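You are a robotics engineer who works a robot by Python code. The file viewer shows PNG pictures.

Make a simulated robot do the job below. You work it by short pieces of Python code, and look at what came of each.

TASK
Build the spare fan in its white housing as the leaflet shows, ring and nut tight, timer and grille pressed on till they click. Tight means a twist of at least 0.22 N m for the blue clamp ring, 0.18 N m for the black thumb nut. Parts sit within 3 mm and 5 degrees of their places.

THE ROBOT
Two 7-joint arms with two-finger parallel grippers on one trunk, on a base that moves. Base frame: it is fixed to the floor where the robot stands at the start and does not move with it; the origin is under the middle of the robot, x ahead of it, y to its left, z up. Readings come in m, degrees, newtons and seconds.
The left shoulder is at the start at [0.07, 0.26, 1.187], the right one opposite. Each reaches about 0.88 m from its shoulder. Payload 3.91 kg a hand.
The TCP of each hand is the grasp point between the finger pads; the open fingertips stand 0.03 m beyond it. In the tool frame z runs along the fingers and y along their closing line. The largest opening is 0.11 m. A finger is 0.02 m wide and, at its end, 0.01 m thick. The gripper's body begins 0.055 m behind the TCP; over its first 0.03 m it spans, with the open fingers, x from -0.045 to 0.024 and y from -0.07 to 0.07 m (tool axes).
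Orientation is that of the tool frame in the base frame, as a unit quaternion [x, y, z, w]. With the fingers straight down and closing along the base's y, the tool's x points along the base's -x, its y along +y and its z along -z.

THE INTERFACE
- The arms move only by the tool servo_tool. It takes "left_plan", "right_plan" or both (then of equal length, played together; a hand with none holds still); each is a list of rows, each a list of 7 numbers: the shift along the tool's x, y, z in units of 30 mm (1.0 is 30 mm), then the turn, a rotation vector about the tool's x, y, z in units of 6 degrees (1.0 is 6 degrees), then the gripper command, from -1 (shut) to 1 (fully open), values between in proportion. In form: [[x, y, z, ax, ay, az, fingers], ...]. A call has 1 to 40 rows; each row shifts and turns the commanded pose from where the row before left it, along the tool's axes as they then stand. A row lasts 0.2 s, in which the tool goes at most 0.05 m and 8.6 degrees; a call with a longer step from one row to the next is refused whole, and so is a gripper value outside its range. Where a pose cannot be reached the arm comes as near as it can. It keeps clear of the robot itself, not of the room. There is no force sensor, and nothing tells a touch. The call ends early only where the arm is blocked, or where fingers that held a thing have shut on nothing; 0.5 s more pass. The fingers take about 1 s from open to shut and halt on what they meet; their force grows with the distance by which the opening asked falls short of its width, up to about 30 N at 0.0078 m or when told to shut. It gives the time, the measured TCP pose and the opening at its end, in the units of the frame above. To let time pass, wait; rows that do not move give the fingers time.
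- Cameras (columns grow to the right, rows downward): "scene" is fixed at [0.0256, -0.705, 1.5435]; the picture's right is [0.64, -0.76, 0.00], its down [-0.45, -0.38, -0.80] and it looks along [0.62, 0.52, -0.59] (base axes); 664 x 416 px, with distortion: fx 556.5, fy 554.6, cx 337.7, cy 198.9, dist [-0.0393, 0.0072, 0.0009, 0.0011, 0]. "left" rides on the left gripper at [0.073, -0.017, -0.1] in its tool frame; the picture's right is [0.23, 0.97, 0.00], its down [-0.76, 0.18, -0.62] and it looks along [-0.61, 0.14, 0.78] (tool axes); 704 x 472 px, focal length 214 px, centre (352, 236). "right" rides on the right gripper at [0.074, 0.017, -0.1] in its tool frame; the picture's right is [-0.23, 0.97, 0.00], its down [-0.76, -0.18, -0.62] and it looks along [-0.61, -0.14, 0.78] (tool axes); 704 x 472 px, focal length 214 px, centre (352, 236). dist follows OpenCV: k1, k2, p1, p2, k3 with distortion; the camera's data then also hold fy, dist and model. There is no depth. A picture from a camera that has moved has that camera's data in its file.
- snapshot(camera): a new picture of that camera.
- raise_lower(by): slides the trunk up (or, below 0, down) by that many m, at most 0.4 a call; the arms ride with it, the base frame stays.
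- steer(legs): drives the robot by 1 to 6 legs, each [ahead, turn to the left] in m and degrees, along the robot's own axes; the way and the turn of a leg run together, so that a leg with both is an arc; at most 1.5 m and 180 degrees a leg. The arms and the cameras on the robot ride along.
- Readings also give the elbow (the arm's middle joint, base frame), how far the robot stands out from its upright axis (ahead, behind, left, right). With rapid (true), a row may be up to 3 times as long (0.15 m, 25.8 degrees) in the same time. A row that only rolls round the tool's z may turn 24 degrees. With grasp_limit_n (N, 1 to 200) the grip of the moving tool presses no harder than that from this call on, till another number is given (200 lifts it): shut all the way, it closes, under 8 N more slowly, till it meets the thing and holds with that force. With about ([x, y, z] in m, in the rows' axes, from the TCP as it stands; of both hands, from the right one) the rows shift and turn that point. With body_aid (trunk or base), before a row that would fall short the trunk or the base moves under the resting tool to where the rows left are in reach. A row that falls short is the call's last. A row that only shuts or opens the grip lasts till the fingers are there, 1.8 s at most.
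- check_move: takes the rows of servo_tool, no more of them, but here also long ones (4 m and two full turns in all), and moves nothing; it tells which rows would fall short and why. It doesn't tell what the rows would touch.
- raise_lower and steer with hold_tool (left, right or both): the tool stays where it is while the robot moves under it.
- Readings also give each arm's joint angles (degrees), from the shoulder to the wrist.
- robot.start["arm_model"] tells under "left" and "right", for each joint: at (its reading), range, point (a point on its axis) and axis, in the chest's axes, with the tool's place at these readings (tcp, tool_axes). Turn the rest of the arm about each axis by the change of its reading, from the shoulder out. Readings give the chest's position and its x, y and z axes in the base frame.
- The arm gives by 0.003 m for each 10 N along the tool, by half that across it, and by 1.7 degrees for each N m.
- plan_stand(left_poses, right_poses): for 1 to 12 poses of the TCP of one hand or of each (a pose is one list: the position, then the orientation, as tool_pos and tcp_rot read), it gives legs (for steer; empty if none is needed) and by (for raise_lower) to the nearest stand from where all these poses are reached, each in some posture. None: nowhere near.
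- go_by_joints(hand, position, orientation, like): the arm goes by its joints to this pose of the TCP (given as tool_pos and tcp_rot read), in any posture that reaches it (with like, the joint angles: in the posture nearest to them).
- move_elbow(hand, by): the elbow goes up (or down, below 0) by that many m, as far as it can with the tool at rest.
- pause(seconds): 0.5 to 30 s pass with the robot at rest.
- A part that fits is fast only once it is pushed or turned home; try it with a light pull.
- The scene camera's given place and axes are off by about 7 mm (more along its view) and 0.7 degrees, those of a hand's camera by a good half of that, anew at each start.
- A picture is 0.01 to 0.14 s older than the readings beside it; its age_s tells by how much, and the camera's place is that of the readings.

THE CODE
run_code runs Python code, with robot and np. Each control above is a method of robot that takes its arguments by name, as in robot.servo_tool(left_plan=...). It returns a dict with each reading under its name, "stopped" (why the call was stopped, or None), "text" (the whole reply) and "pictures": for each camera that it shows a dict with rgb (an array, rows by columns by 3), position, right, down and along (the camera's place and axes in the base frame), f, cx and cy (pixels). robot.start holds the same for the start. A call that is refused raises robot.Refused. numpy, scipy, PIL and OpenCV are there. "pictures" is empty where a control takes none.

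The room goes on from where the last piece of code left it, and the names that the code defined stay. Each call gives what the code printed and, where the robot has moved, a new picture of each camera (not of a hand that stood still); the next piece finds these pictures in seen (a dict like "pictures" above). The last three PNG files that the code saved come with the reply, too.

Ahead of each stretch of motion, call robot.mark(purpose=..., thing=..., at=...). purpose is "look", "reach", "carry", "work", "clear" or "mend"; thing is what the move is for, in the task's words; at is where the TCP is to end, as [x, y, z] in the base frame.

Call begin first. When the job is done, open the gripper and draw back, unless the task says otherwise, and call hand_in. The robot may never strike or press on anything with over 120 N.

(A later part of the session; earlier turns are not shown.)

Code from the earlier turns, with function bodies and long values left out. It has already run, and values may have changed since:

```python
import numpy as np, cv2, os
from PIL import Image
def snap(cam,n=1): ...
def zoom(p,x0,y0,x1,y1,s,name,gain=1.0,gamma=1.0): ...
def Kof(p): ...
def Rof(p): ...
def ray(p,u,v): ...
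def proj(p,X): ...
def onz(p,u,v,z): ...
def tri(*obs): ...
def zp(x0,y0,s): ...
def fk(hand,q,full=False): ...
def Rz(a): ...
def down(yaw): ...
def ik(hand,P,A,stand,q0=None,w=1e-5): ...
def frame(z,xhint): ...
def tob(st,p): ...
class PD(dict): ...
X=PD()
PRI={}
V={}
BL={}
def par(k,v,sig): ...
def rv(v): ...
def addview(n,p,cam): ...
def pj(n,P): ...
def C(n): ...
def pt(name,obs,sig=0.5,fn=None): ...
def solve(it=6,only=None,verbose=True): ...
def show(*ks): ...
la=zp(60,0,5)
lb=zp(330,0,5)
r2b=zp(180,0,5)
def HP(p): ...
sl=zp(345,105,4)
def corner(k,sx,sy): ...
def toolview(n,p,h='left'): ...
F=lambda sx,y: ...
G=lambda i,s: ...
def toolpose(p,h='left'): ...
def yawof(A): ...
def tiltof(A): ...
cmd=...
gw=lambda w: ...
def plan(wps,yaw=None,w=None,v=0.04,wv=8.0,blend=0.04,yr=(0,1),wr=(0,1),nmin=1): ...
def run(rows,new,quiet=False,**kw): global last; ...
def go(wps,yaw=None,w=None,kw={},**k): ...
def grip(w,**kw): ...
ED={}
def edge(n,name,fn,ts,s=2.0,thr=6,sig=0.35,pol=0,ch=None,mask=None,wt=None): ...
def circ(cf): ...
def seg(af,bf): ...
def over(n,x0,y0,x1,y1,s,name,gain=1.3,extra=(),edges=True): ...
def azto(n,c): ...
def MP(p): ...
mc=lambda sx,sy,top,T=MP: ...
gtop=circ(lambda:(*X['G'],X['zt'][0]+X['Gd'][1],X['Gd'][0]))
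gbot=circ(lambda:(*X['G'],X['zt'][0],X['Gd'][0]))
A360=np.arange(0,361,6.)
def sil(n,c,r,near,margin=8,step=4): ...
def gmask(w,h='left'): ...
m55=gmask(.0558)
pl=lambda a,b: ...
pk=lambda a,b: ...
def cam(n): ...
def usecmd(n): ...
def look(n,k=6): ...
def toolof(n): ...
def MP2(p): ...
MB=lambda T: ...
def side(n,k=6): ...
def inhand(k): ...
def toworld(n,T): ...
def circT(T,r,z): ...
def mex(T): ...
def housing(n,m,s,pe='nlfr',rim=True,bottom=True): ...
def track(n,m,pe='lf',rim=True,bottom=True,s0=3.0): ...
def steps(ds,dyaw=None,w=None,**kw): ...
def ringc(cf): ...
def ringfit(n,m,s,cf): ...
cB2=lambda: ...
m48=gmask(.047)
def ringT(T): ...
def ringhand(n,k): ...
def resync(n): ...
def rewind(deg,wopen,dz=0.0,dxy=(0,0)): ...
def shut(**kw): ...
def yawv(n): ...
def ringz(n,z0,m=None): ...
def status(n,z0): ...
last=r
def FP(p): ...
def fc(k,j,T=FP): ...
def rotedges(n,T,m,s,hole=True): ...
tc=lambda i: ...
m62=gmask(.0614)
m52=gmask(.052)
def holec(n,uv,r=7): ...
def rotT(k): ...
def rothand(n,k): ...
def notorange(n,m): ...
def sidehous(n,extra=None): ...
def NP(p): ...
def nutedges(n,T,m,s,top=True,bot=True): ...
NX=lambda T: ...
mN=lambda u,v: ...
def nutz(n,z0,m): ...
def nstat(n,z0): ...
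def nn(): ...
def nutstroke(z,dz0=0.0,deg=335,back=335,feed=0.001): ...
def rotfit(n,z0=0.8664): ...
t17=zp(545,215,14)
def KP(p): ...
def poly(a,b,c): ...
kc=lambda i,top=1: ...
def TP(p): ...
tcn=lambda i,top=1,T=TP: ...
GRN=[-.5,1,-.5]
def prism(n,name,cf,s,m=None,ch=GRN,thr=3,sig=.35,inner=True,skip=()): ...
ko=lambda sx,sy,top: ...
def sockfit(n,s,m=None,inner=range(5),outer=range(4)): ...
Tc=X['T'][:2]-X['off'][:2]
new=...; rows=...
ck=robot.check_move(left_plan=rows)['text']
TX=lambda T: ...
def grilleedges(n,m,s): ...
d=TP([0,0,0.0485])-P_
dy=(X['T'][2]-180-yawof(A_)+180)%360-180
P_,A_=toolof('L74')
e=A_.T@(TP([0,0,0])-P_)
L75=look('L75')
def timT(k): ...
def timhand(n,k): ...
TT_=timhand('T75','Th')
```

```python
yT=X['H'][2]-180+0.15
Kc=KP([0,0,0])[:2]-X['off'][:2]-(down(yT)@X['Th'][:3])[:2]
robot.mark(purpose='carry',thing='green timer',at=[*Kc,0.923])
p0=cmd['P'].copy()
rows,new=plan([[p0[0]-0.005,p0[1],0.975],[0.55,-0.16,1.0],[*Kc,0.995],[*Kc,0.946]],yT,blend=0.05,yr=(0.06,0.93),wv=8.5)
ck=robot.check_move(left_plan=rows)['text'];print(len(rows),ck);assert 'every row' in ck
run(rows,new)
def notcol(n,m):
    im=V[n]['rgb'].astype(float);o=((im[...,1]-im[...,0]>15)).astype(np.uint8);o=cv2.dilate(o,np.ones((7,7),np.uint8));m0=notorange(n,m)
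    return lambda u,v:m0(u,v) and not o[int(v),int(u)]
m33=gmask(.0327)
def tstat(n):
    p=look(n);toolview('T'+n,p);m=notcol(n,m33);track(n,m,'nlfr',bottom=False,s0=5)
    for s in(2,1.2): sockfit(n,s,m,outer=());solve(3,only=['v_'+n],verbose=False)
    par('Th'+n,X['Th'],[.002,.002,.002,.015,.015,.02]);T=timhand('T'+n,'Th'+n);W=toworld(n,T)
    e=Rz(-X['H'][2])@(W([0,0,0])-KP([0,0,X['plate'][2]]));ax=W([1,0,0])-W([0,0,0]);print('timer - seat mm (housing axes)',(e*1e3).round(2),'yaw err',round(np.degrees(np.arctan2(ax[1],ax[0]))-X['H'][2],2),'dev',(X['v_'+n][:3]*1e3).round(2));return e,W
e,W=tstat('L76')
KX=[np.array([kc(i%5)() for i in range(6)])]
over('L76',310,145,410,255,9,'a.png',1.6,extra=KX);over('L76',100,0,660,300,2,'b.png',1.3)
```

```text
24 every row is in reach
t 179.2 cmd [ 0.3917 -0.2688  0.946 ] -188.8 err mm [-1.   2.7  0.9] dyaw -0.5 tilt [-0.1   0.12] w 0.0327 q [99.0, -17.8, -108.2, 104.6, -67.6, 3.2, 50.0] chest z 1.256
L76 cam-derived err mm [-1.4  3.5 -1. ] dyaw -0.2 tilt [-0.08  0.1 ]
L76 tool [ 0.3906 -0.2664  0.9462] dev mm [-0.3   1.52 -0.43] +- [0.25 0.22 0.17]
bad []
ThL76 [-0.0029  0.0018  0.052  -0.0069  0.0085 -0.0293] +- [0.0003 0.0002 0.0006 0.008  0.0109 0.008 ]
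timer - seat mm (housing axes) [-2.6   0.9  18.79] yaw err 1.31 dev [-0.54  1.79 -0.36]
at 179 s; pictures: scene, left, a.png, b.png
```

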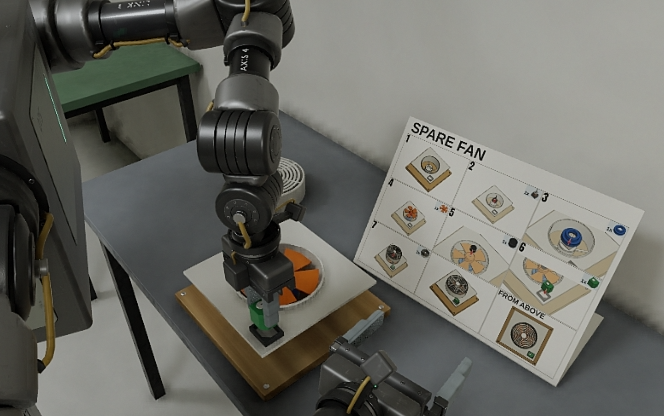

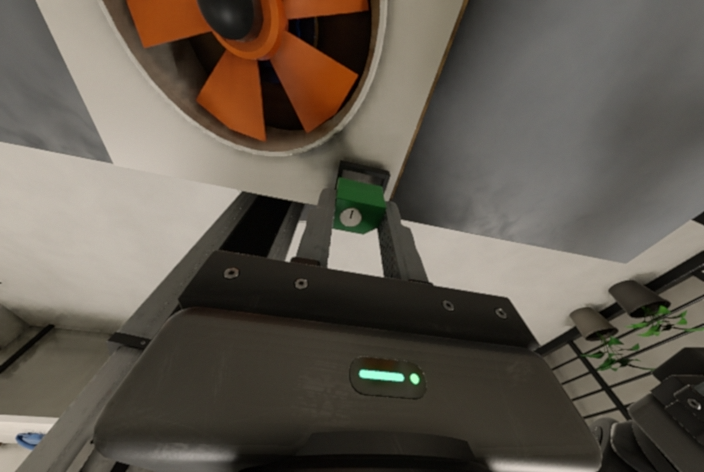

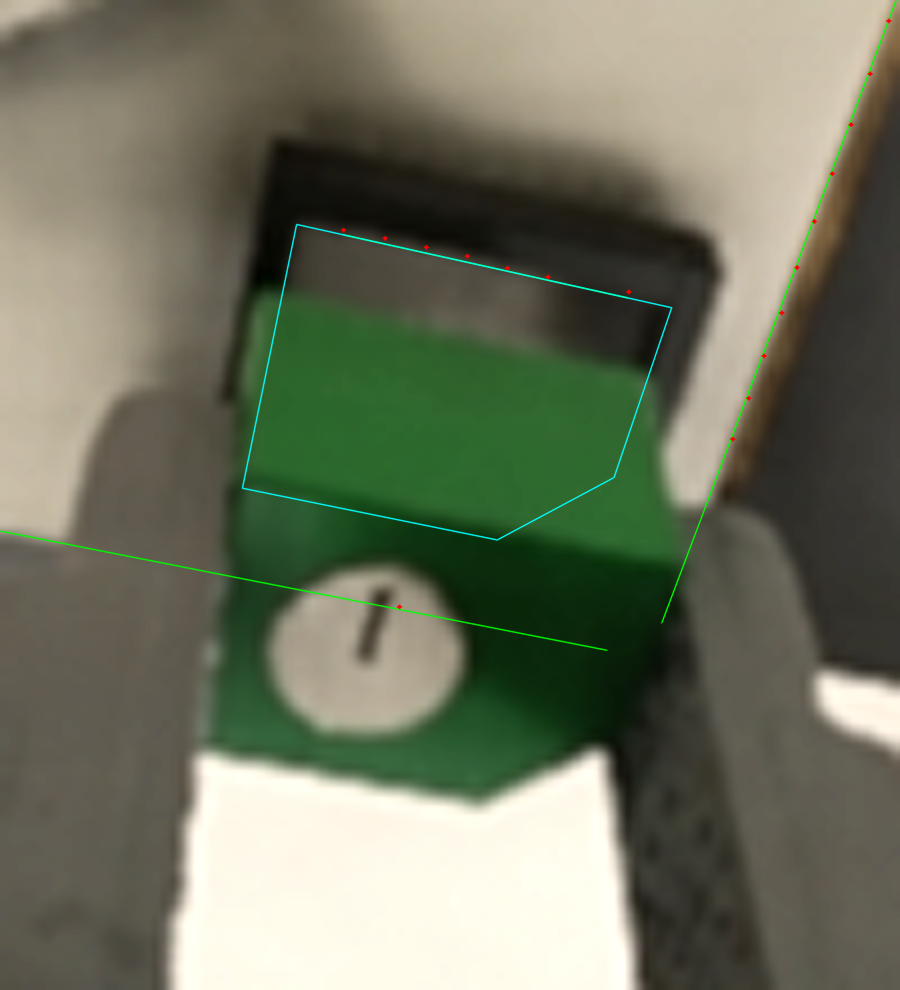

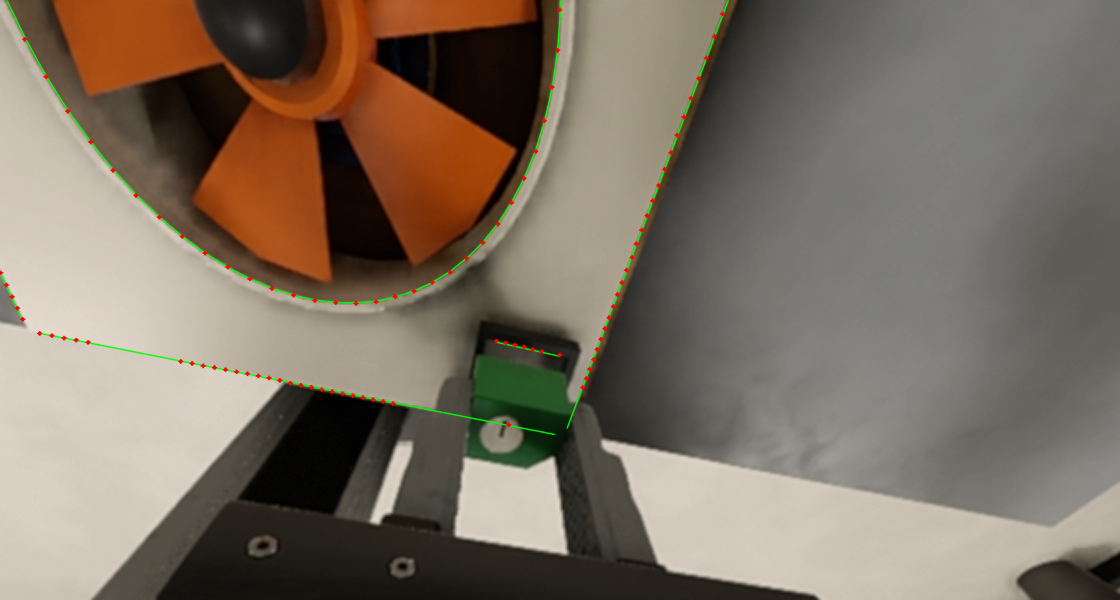

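```python
for b in[b for b in BL if b[1]=='TL76']: del BL[b]
X['Th'][:]=[-0.0013,0.0005,0.048,0,0,0.002]
def dialc(n):
    c=V[n]['rgb'][198:238,332:370].astype(np.float32);c=cv2.resize(c,None,fx=8,fy=8,interpolation=cv2.INTER_CUBIC);m=(c[...,0]>0.75*c[...,1]).astype(np.uint8)
    k,lab=cv2.connectedComponents(m);yy,xx=np.nonzero(lab==lab[175,150]);return np.round([*zp(332,198,8)(xx.mean(),yy.mean()),np.sqrt(len(xx)/np.pi)/8],2)
def terr(n):
    W=toworld(n,TT_);e=W([0,0,0])-KP([0,0,X['plate'][2]]);ax=W([1,0,0])-W([0,0,0])
    print('timer - seat mm',(e*1e3).round(2),'yaw err',round(np.degrees(np.arctan2(ax[1],ax[0]))-X['H'][2],2),'dev',(X['v_'+n][:3]*1e3).round(2),'dial',dialc(n));return e
def tstat(n):
    p=look(n);m=notcol(n,gmask(p['w']));track(n,m,'nlfr',bottom=False,s0=5);return terr(n)
print(dialc('L75'));e=terr('L76');resync('L76')
steps([[-e[0]*.4,-e[1]*.4,-0.002],[-e[0]*.4,-e[1]*.4,-0.004],[-e[0]*.15,-e[1]*.15,-0.003],[0,0,-0.0015]],[0.05,0.05,0,0])
e=tstat('L77');over('L77',310,145,410,255,9,'a.png',1.8,extra=KX,edges=False)
```

```text
[350.   216.87  10.56]
timer - seat mm [-0.58  2.32 22.82] yaw err -0.49 dev [-0.54  1.79 -0.36] dial [350.2  216.89  10.65]
t 180.4 cmd [ 0.3917 -0.2692  0.9351] -188.7 err mm [-0.4  2.   1.7] dyaw -0.15 tilt [0.01 0.11] w 0.0327 q [97.7, -18.2, -109.4, 103.5, -67.2, 2.3, 49.5] chest z 1.256
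L77 cam-derived err mm [-1.9  3.6  0.1] dyaw -0.05 tilt [-0.07  0.1 ]
L77 tool [ 0.3909 -0.2676  0.9358] dev mm [0.01 0.91 0.08] +- [0.24 0.21 0.16]
timer - seat mm [ 0.03  0.88 12.39] yaw err 0.0 dev [0.01 0.91 0.08] dial [350.27 216.87  10.61]
at 180 s; pictures: scene, left, a.png
```

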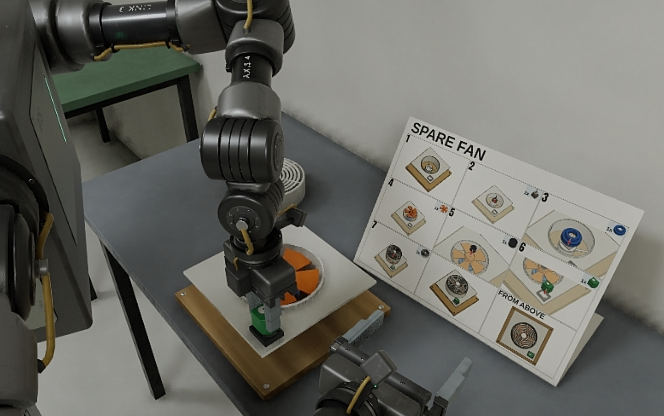

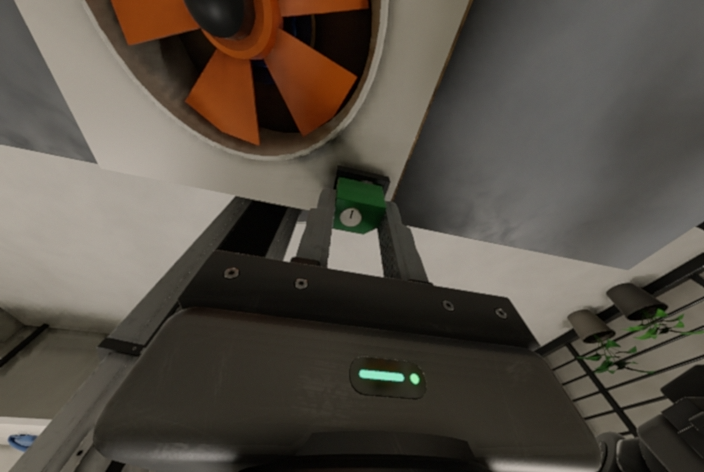

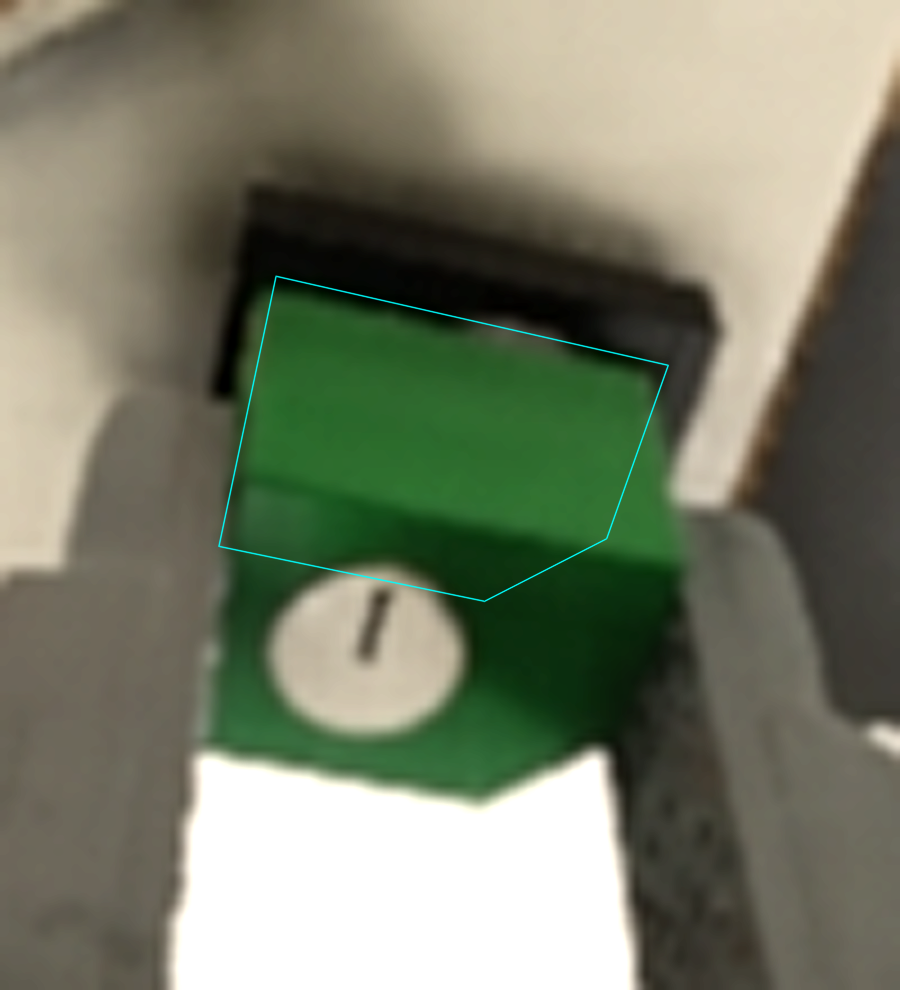

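```python
resync('L77')
steps([[-0.0001,-0.0009,-0.0004],[0,0,-0.0015],[0,0,-0.002],[0,0,-0.002]])
e=tstat('L78')
```

```text
t 181.5 cmd [ 0.3916 -0.2692  0.9293] -188.7 err mm [-1.1  0.7  3.1] dyaw -0.26 tilt [0.01 0.11] w 0.0327 q [97.2, -18.5, -109.8, 102.6, -67.0, 2.1, 49.0] chest z 1.256
L78 cam-derived err mm [-1.5 -0.5  0.8] dyaw -0.09 tilt [-0.11  0.01]
L78 tool [ 0.3904 -0.2692  0.9314] dev mm [-0.39 -0.83  1.44] +- [0.23 0.2  0.16]
timer - seat mm [-0.55 -0.74  7.94] yaw err -0.03 dev [-0.39 -0.83  1.44] dial [350.28 216.89  10.62]
at 182 s; pictures: scene, left
```

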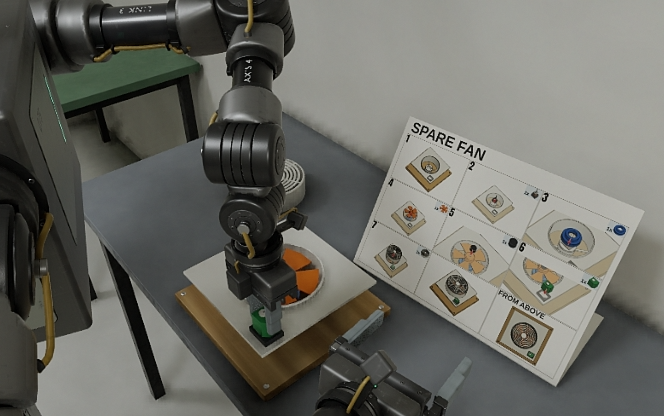

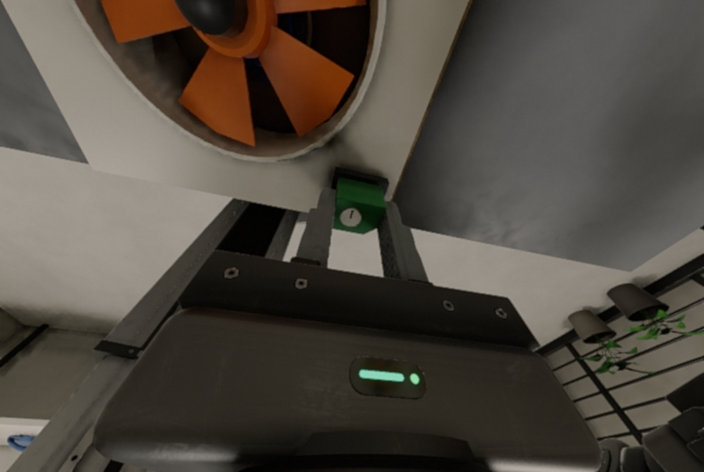

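```python
robot.mark(purpose='work',thing='green timer',at=[*cmd['P'][:2],0.923])
steps([[0.0003,0.0004,0.0003],[0.0002,0.0003,0],[0,0,-0.0012],[0,0,-0.0013]])
e=tstat('L79');over('L79',310,145,410,255,9,'a.png',1.8,extra=KX,edges=False)
```

```text
t 182.6 cmd [ 0.3921 -0.2685  0.9271] -188.7 err mm [-1.  -0.1  3.6] dyaw -0.26 tilt [-0.11  0.01] w 0.0327 q [97.0, -18.4, -109.9, 102.7, -66.9, 1.8, 48.8] chest z 1.2561
L79 cam-derived err mm [-2.9  0.2  2.8] dyaw -0.09 tilt [-0.23 -0.03]
L79 tool [ 0.3906 -0.2691  0.93  ] dev mm [-0.75 -1.3   2.32] +- [0.23 0.2  0.16]
timer - seat mm [-0.45 -0.71  6.61] yaw err -0.02 dev [-0.75 -1.3   2.32] dial [350.26 216.89  10.61]
at 183 s; pictures: scene, a.png
```

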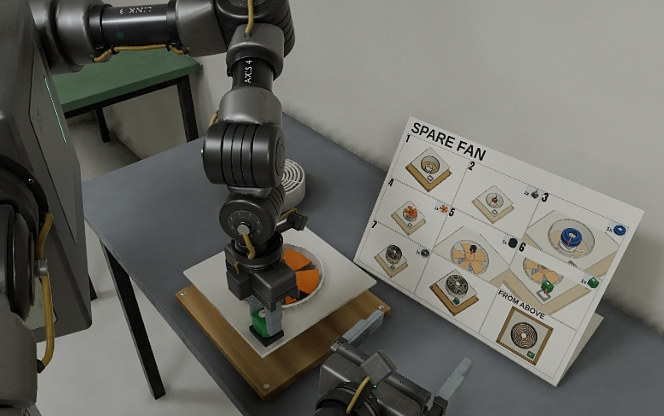

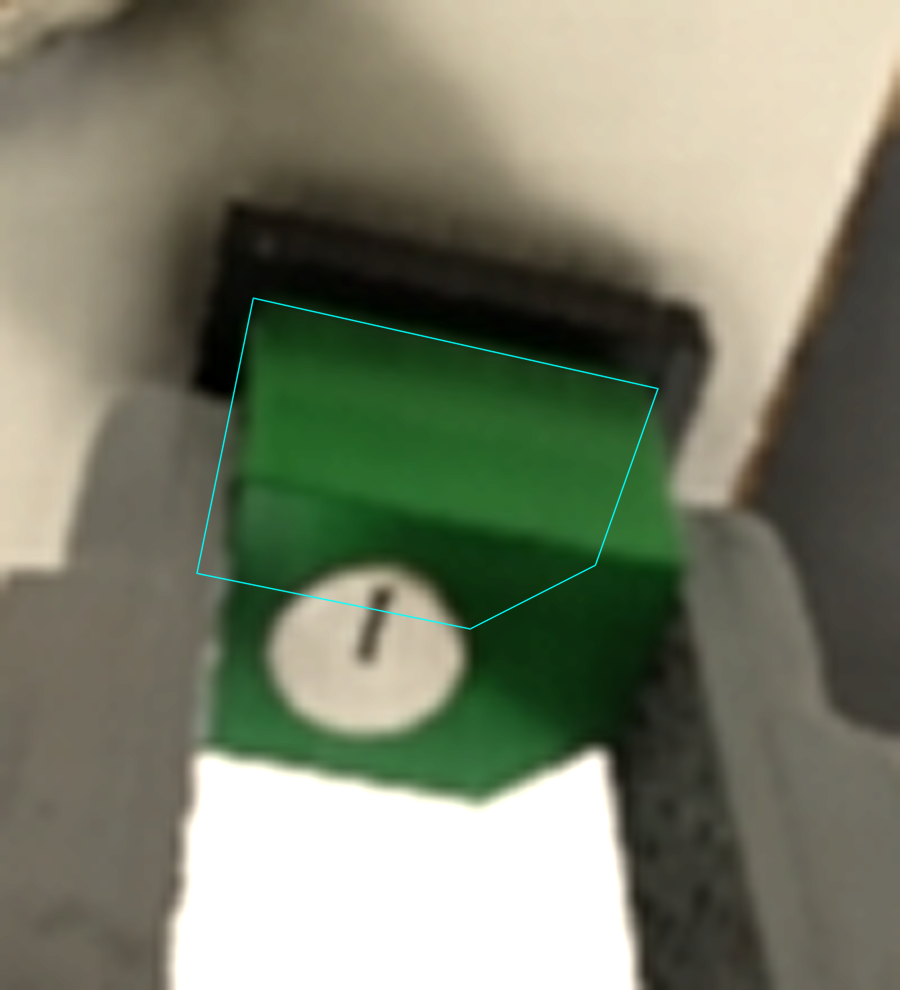

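```python
steps([[0,0,-0.001]]+[[0,0,-0.002]]*4+[[0,0,-0.001]])
e=tstat('L80');zoom(V['L80'],310,145,410,255,8,'a.png',1.8)
```

```text
t 183.9 cmd [ 0.3921 -0.2685  0.9171] -188.7 err mm [-1.5 -0.4  6.5] dyaw -0.26 tilt [-0.23  0.02] w 0.0327 q [96.1, -18.4, -110.6, 102.1, -66.5, 1.2, 48.3] chest z 1.2558
L80 cam-derived err mm [-1.9 -0.1  6.4] dyaw -0.17 tilt [-0.27 -0.03]
L80 tool [ 0.3906 -0.2691  0.9231] dev mm [-0.81 -1.31  5.43] +- [0.22 0.19 0.15]
timer - seat mm [-0.5  -0.73 -0.3 ] yaw err -0.1 dev [-0.81 -1.31  5.43] dial [350.24 216.89  10.61]
at 184 s; pictures: scene, left, a.png
```

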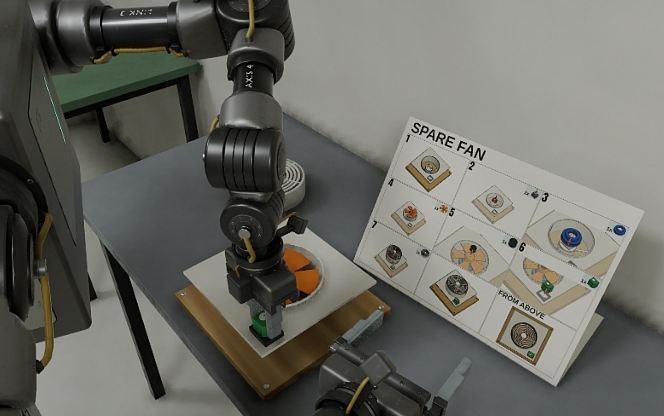

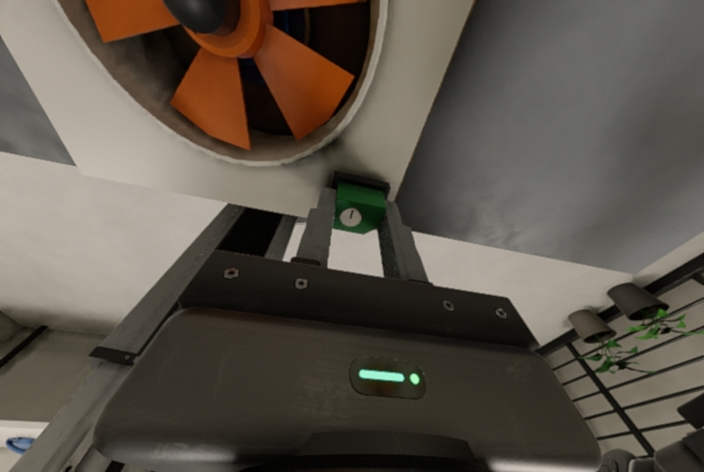

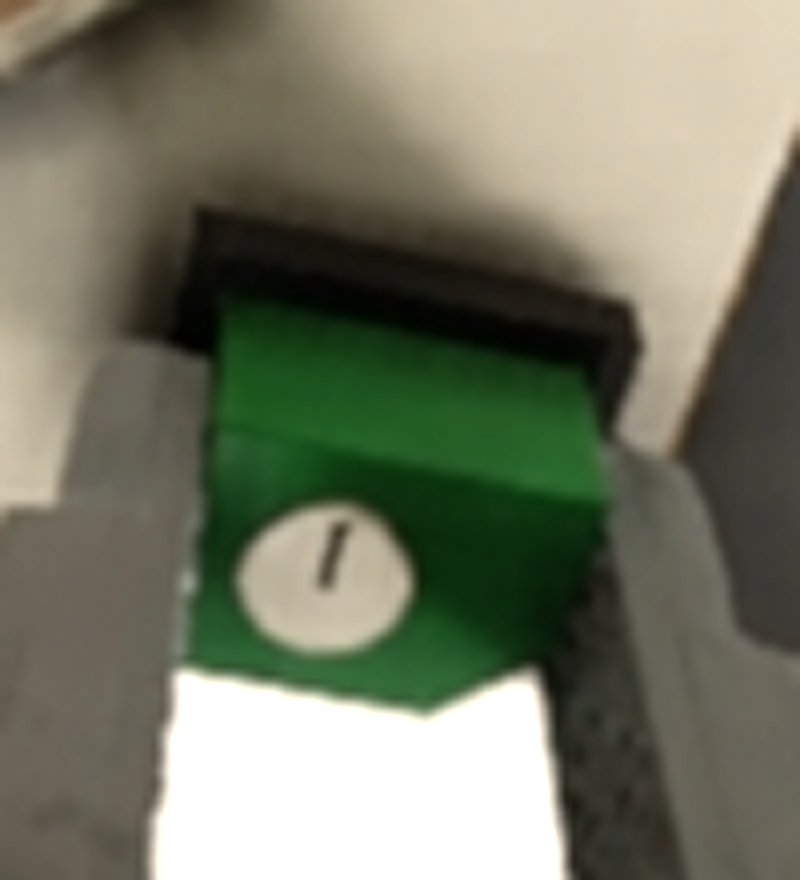

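```python
steps([[-0.0002,-0.0003,0.0015],[-0.0002,-0.0003,0.0015]])
e=tstat('L81');dv=X['v_L81'][2]
if dv>-0.0015:
    up=dv+0.0018;steps([[0,0,up/3]]*3);e=tstat('L82')
```

```text
t 184.5 cmd [ 0.3917 -0.2691  0.9201] -188.7 err mm [-1.2  0.1  3.5] dyaw -0.26 tilt [-0.11  0.01] w 0.0327 q [96.2, -18.6, -110.5, 102.2, -66.7, 1.2, 48.4] chest z 1.2552
L81 cam-derived err mm [-1.6  0.5  3.4] dyaw -0.17 tilt [-0.18  0.04]
L81 tool [ 0.3905 -0.2692  0.9231] dev mm [-0.46 -0.8   2.39] +- [0.22 0.19 0.15]
timer - seat mm [-0.49 -0.74 -0.34] yaw err -0.1 dev [-0.46 -0.8   2.39] dial [350.26 216.89  10.62]
t 185.3 cmd [ 0.3917 -0.2691  0.9243] -188.7 err mm [-1.2  0.1 -0.7] dyaw -0.26 tilt [-0.11  0.01] w 0.0327 q [96.2, -18.5, -110.5, 102.4, -66.7, 1.2, 48.6] chest z 1.2556
L82 cam-derived err mm [-1.5  0.4 -0.7] dyaw -0.16 tilt [-0.21  0.07]
L82 tool [ 0.3905 -0.2691  0.9232] dev mm [-0.51 -0.74 -1.72] +- [0.22 0.19 0.15]
timer - seat mm [-0.54 -0.69 -0.27] yaw err -0.1 dev [-0.51 -0.74 -1.72] dial [350.27 216.88  10.6 ]
at 185 s; pictures: scene
```

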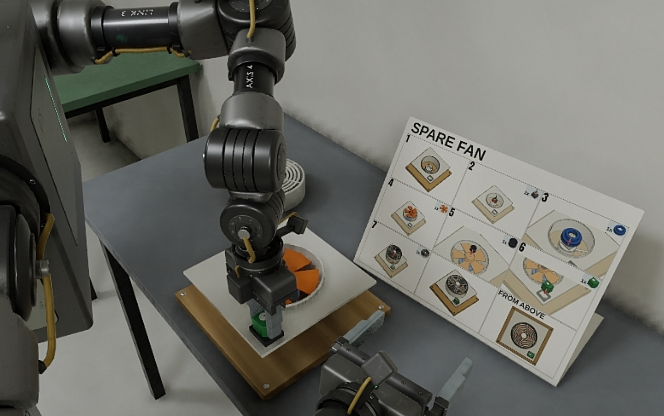

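```python
steps([[0,0,-0.003]]*3+[[0,0,-0.002]])
e=tstat('L83')
```

```text
t 186.4 cmd [ 0.3917 -0.2691  0.9133] -188.7 err mm [-1.3 -0.  10.2] dyaw -0.26 tilt [-0.11  0.12] w 0.0327 q [96.7, -18.9, -111.2, 101.9, -65.9, 1.7, 48.5] chest z 1.255
L83 cam-derived err mm [-2.2 -0.   8.8] dyaw -0.21 tilt [-0.04  0.13]
L83 tool [ 0.3902 -0.2692  0.9229] dev mm [-0.86 -0.63  9.09] +- [0.23 0.22 0.21]
timer - seat mm [-0.64 -0.7  -0.52] yaw err -0.07 dev [-0.86 -0.63  9.09] dial [350.26 216.89  10.61]
at 186 s; pictures: scene
```

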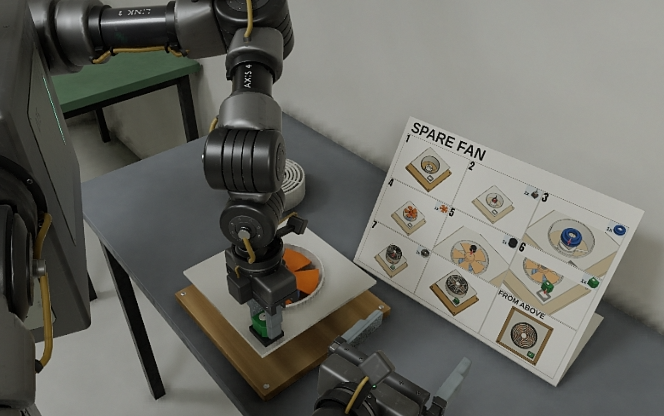

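```python
robot.mark(purpose='clear',thing='green timer',at=[*cmd['P'][:2],0.975])
steps([[0,0,0.003]]*3)
grip(0.05)
L84=look('L84');track('L84',notcol('L84',m52),'nlfr',bottom=False,s0=5);resync('L84')
par('Gk',[0.0195,0.056],0.01)
def GP(p): return np.array(p,float)+np.r_[X['G'],X['zt']]
GX=lambda T:[circT(T,lambda:X['Gk'][0],lambda:X['Gk'][1])(A360),circT(T,lambda:X['Gk'][0],lambda:X['Gd'][1])(A360)]
show('G','Gd','knob')
for uv in[(380,55),(625,232),(580,556),(355,705),(145,600),(125,288)]:
    p=onz(C('L2'),*lb(*uv),0.8425)[:2]-X['G'];print(round(np.degrees(np.arctan2(p[1],p[0])),1),end=' ')
def rect(im,src,N=420):
    Hm=cv2.getPerspectiveTransform(np.float32(src),np.float32([[0,0],[N,0],[N,N],[0,N]]));return cv2.warpPerspective(im,Hm,(N,N),flags=cv2.INTER_CUBIC)
cs=[tri((C('S'),*sl(*a)),(C('R2'),*r2b(*b)))[0] for a,b in[((671,803),(973,690)),((835,893),(1190,650)),((763,1046),(1202,862)),((603,946),(995,895))]]
ims=[rect(V[n]['rgb'],pj(n,np.array(cs))) for n in('S','R2','R1','R37','R7','L2')]
av=np.mean([i/i.mean()*140 for i in ims[:5]],0).clip(0,255).astype(np.uint8)
Image.fromarray(np.vstack([np.hstack(ims[:3]),np.hstack([ims[3],ims[5],av])])).save('a.png')
over('L73',550,200,660,285,9,'b.png',1.5,extra=GX(GP));zoom(V['L37'],490,160,600,310,8,'c.png',1.5)
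```

```text
t 187.2 cmd [ 0.3917 -0.2691  0.9223] -188.7 err mm [-1.2 -0.   1.3] dyaw -0.26 tilt [-0.22  0.13] w 0.0327 q [96.8, -18.8, -111.0, 102.3, -65.9, 1.7, 48.7] chest z 1.255
t 188.0 cmd [ 0.3917 -0.2691  0.9223] -188.7 err mm [-0.6  0.2  0.9] dyaw -0.15 tilt [-0.11  0.12] w 0.0496 q [96.7, -18.8, -111.1, 102.2, -65.9, 1.6, 48.7] chest z 1.2553
L84 cam-derived err mm [-1.2 -0.2 -0.3] dyaw -0.11 tilt [-0.28  0.15]
L84 tool [ 0.3914 -0.269   0.9227] dev mm [ 0.45 -0.56 -0.18] +- [0.22 0.18 0.15]
G [0.7244 0.075 ] +- [0.0002 0.0002]
Gd [0.0838 0.0452] +- [0.0001 0.0002]
knob [0.7232 0.0747 0.8558] +- [0.0005 0.0008 0.0011]
170.9 109.5 51.1 -8.0 -68.5 -128.4
at 188 s; pictures: scene, left, a.png, b.png, c.png
```

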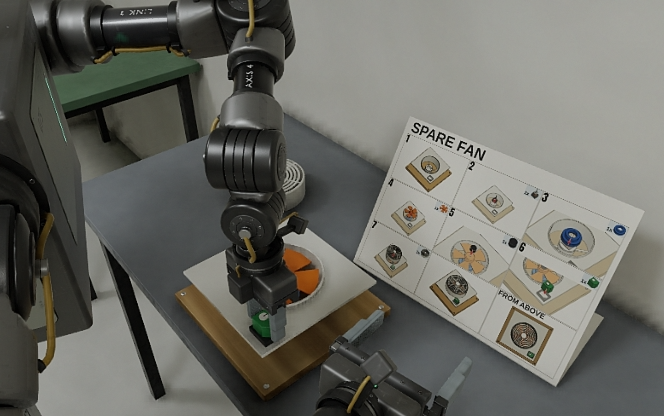

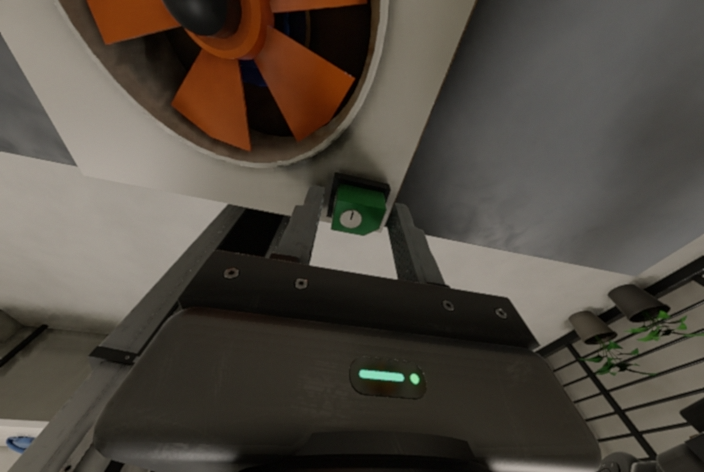

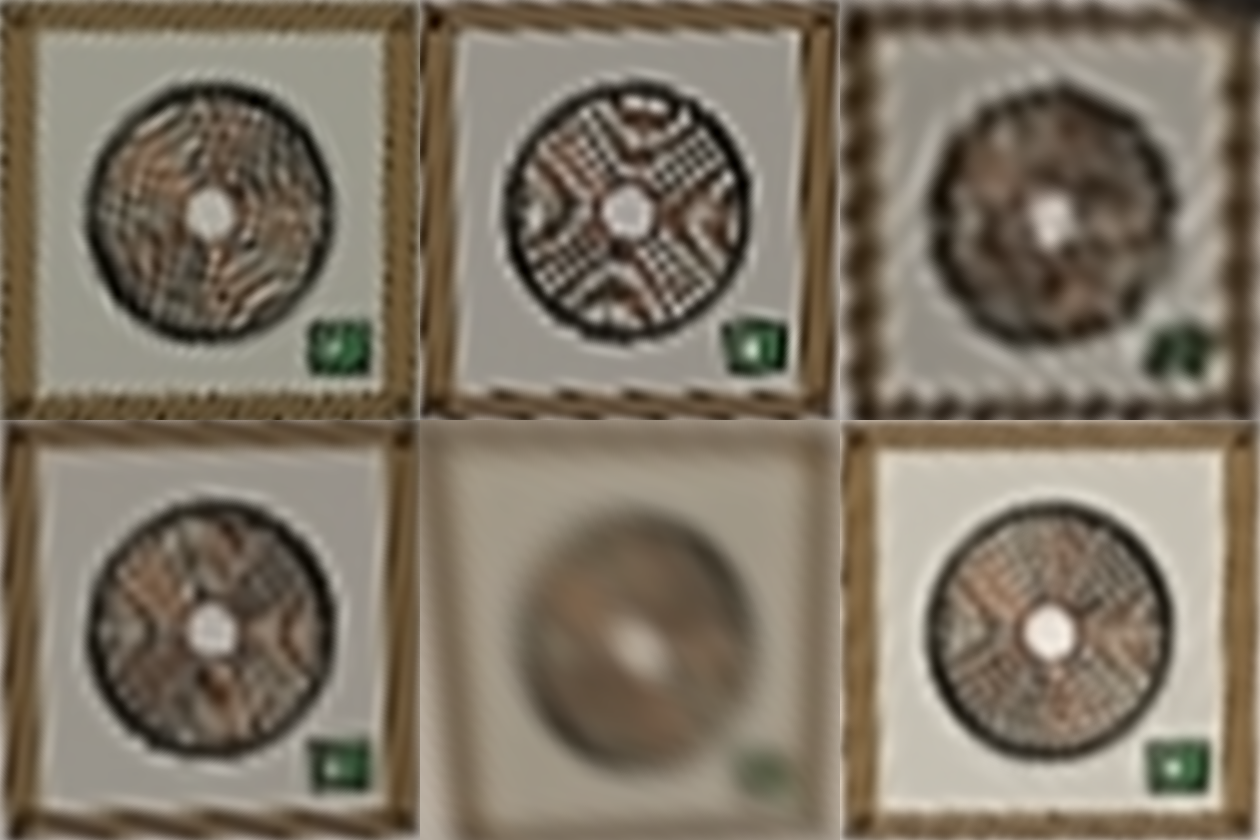

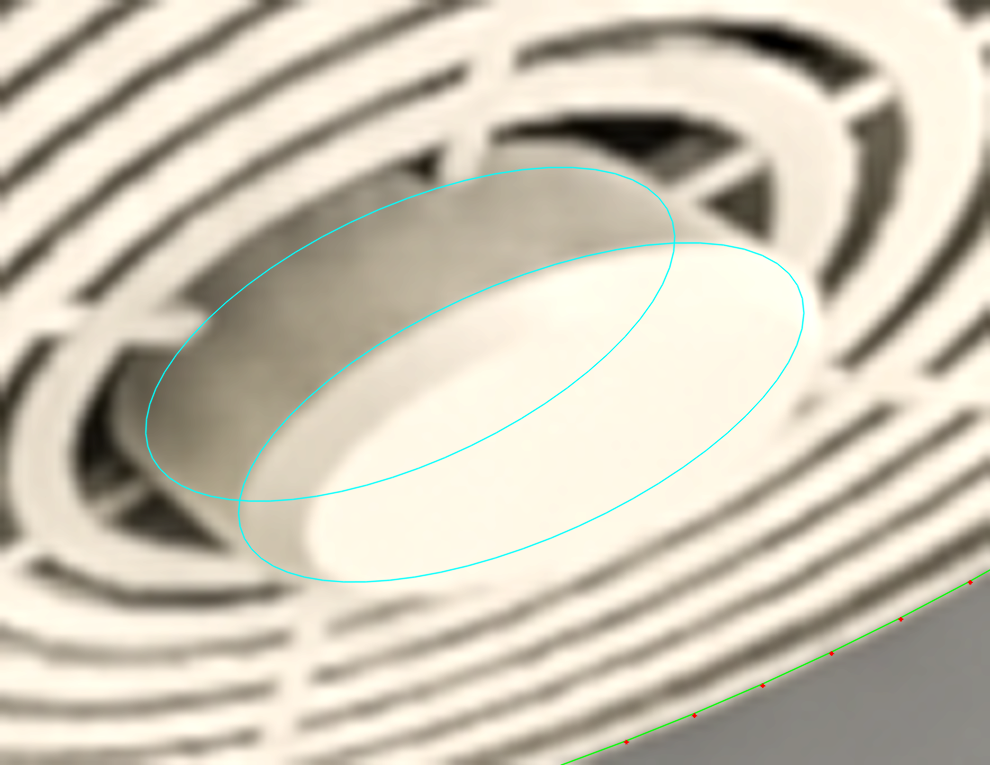

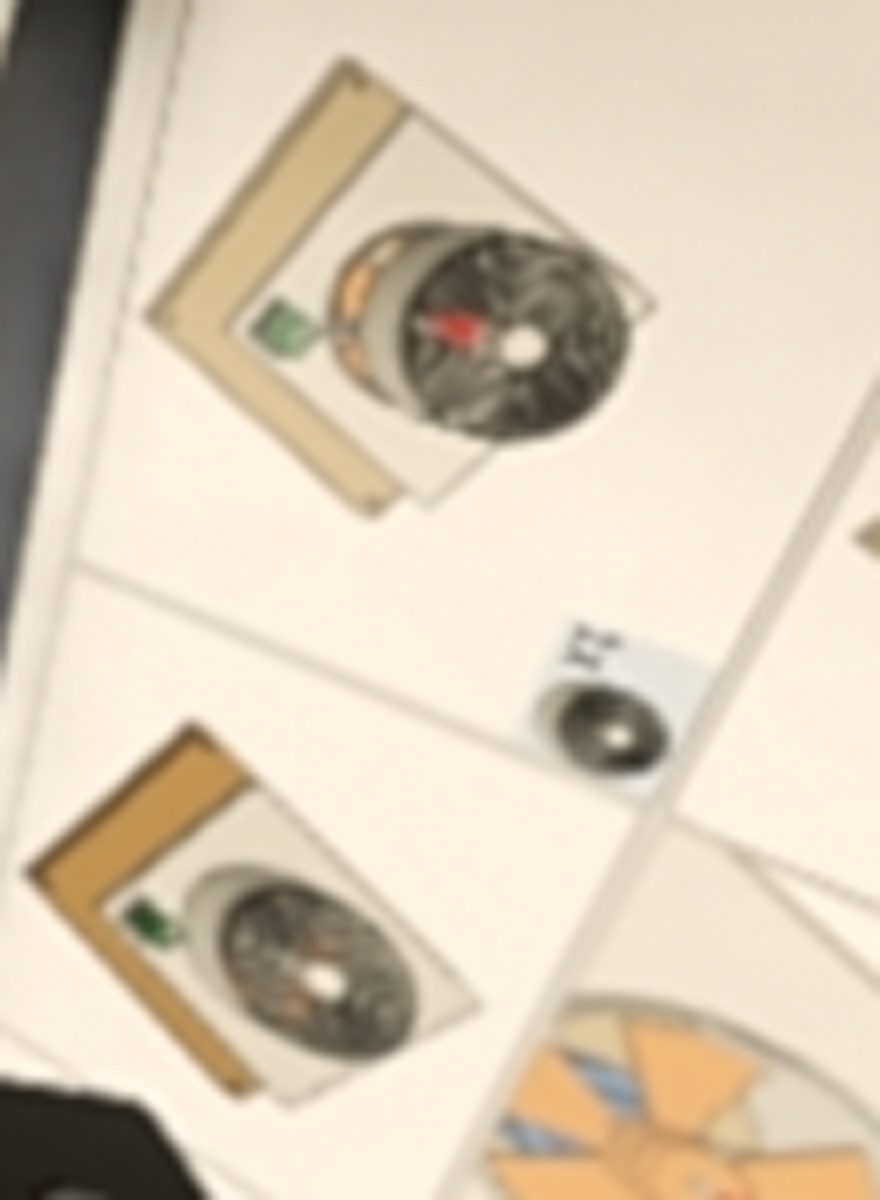

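```python
Gc=X['G']-X['off'][:2]
robot.mark(purpose='reach',thing='grille',at=[*Gc,0.8765])
rows,new=plan([[*cmd['P'][:2],0.985],[0.55,-0.11,0.985],[*Gc,0.96],[*Gc,0.903]],-120,0.062,blend=0.045,yr=(0.12,0.88),wr=(0.3,0.6))
ck=robot.check_move(left_plan=rows)['text'];print(len(rows),ck);assert 'every row' in ck
run(rows,new)
L85=look('L85');side('85');PRI['v_L85'][1][:3]=0.003
par('Gi',0.0798,0.005)
def gedges(n,T,m,s):
    tool=n[0]=='T';c=T([0,0,0]);o=cam(n)[0]
    ts=A360[:-1] if np.hypot(*(o-c)[:2])<0.084 else sil(n,c,.084,False)
    edge(n,'gtop',circT(T,lambda:X['Gd'][0],lambda:X['Gd'][1]),180-ts if tool else ts,s,mask=m,wt=24)
for s in(5,3,2,1.2): gedges('L85',GP,m62,s);solve(3,only=['v_L85'],verbose=s==1.2)
show('v_L85');P_,A_=toolof('L85');print(GP([0,0,0.0787])-P_)
over('L85',200,40,520,290,4,'a.png',1.2,extra=GX(GP));zoom(V['S85'],225,235,335,360,8,'b.png',1.3)
```

```text
17 every row is in reach
t 192.1 cmd [0.7251 0.0745 0.903 ] -120 err mm [-1.2  1.1  1. ] dyaw -0.41 tilt [0.1  0.06] w 0.0621 q [96.7, 48.8, -120.5, 105.6, -64.3, -2.4, 52.3] chest z 1.259
L85 cam-derived err mm [ 0.   1.1 -0.2] dyaw -0.14 tilt [ 0.15 -0.05]
bad []
v_L85 [ 0.0003 -0.0003  0.0009 -0.0003 -0.0002  0.    ] +- [0.0002 0.0002 0.0002 0.0009 0.001  0.001 ]
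[-0.0003  0.0003 -0.0281]
at 192 s; pictures: scene, left, a.png, b.png
```

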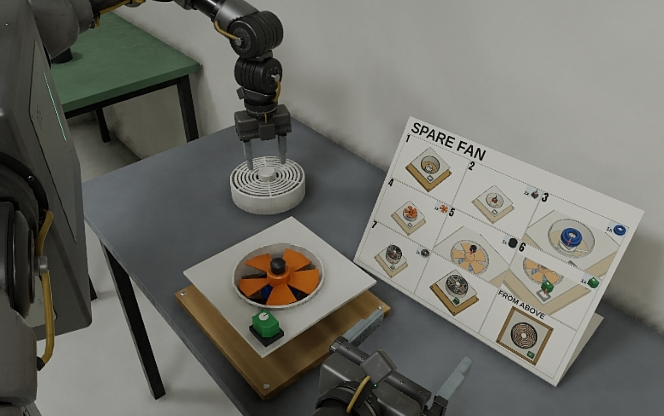

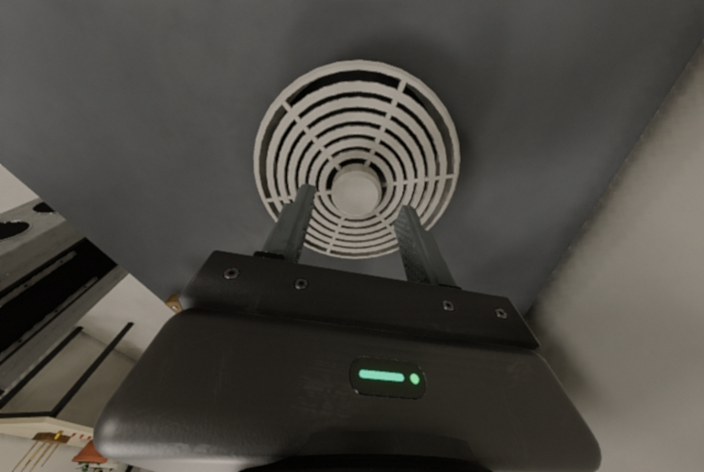

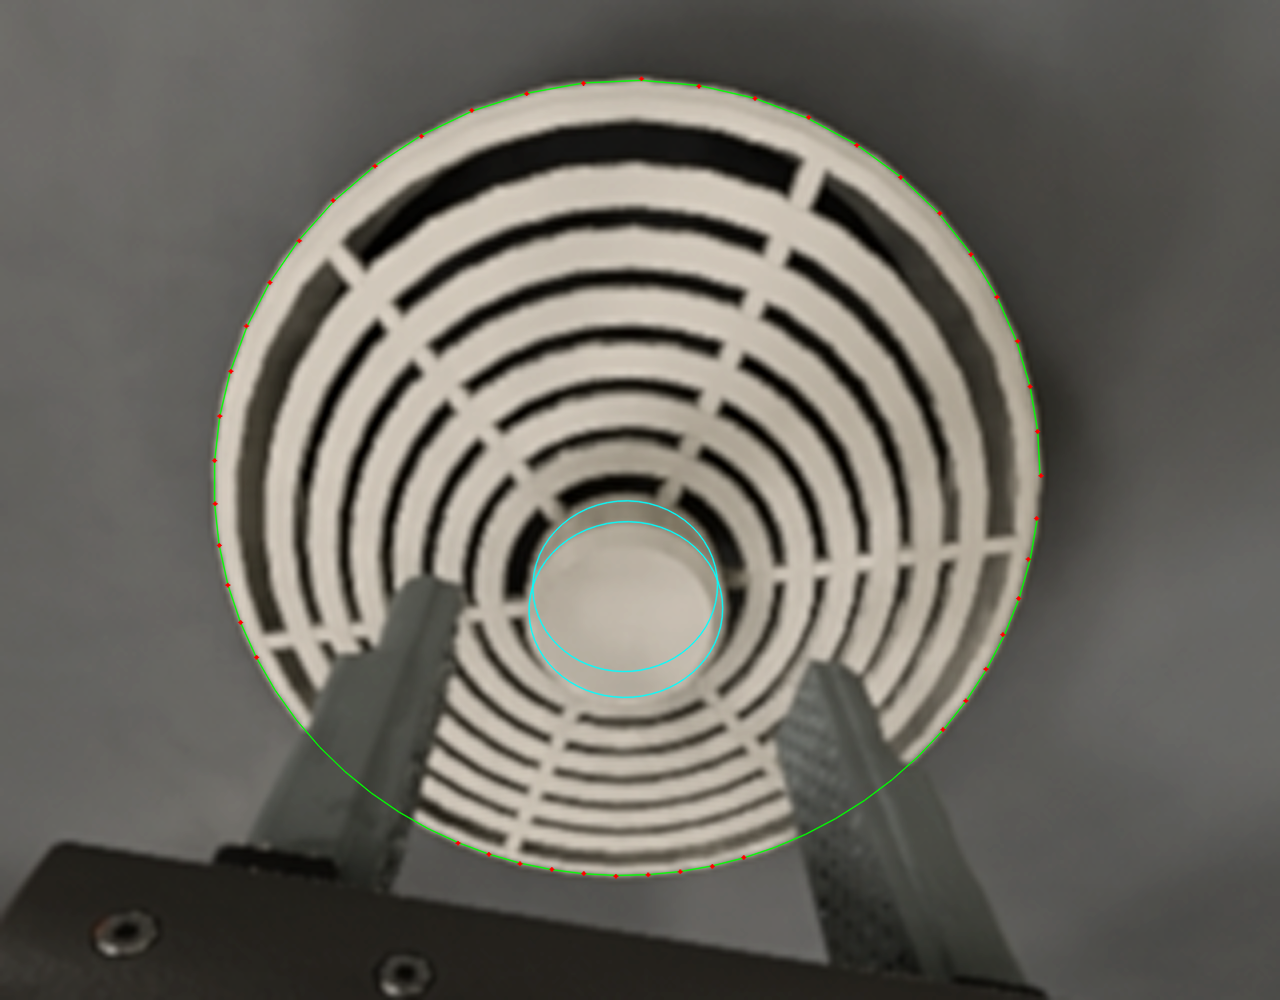

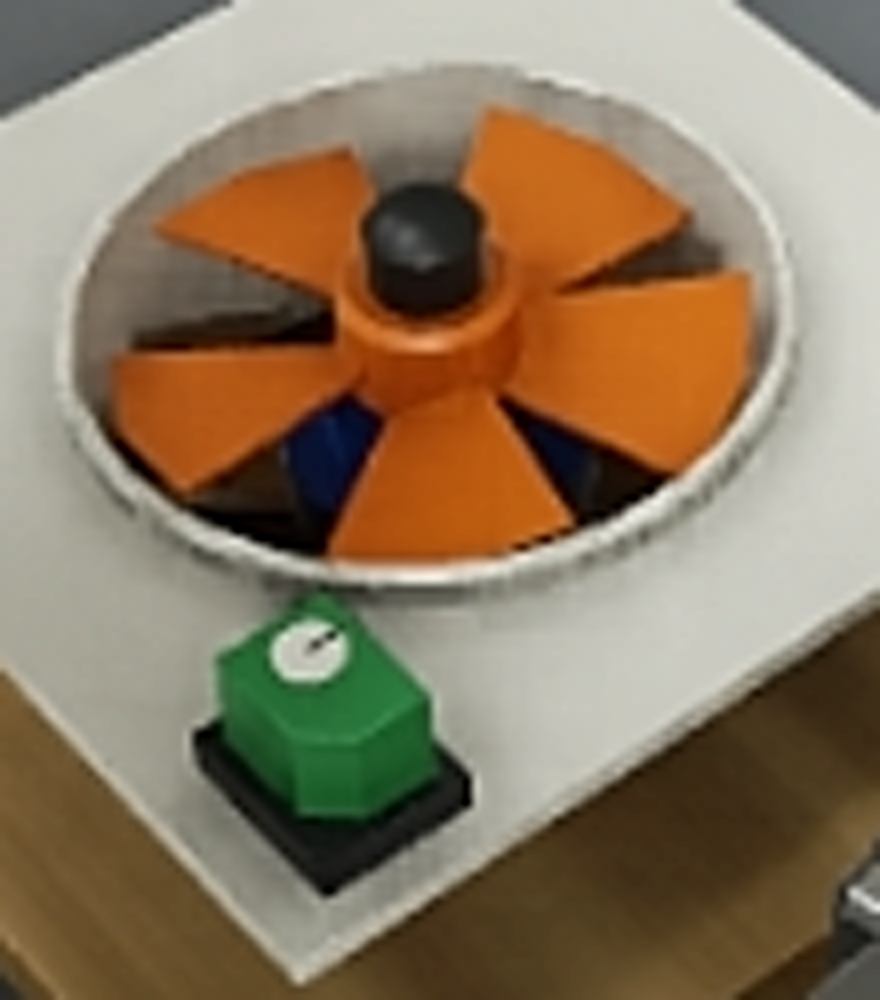

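```python
resync('L85');d=GP([0,0,0.0792])-P_
go([cmd['P']+d],w=0.052,v=0.014)
L86=look('L86');PRI['v_L86'][1][:3]=0.003
for s in(4,2,1.2): gedges('L86',GP,m52,s);solve(3,only=['v_L86'],verbose=s==1.2)
P_,A_=toolof('L86');e=A_.T@(GP([0,0,0])-P_);print('grille in tool',e,len(ED[('gtop','L86')][2]));resync('L86')
assert np.abs(e[:2]).max()<0.002 and 0.0773<e[2]<0.0805
shut();L87=look('L87');toolview('T87',L87);m40=gmask(last['left_gripper_width'])
par('Gh',[*e,0,0,0],[.003,.003,.003,.02,.02,1e-4])
par('Gr',[0.0798,0.0735,0.0245,0.0325,0.0405],0.003)
def grhand(n,k,free=()):
    T=inhand(k)
    for s in(2.5,1.5,1.2):
        gedges(n,T,m40,s)
        edge(n,'gi',circT(T,lambda:X['Gr'][0],lambda:X['Gd'][1]),np.arange(100,290,5),s,mask=m40,pol=-1)
        solve(3,only=[k,*free],verbose=s==1.2)
    show(k);return T
TG=grhand('T87','Gh',['Gr']);show('Gr');over('T87',200,40,520,290,4,'a.png',1.2)
```

```text
t 193.1 cmd [0.7251 0.0746 0.8763] -120 err mm [-1.   2.3 -0.4] dyaw -0.41 tilt [0.1  0.06] w 0.0518 q [92.9, 48.1, -120.7, 103.2, -61.6, -4.4, 50.6] chest z 1.259
L86 cam-derived err mm [-0.6  0.9 -2.8] dyaw -0.27 tilt [ 0.06 -0.14]
bad [(('read', 'L86'), 1.7)]
grille in tool [-0.0003 -0.0002  0.0792] 38
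t 194.1 cmd [0.7253 0.0749 0.8763] -120 err mm [-0.3  1.   1.4] dyaw -0.41 tilt [0.1  0.06] w 0.0389 q [93.0, 48.1, -120.7, 103.2, -61.7, -4.4, 50.6] chest z 1.259
L87 cam-derived err mm [ 0.6  0.3 -0.9] dyaw -0.3 tilt [ 0.19 -0.09]
bad []
Gh [-0.0011  0.      0.0802  0.0054  0.0068 -0.    ] +- [0.0002 0.0001 0.0001 0.003  0.0047 0.0001]
Gr [0.0793 0.0735 0.0245 0.0325 0.0405] +- [0.0001 0.003  0.003  0.003  0.003 ]
at 194 s; pictures: scene, left, a.png
```

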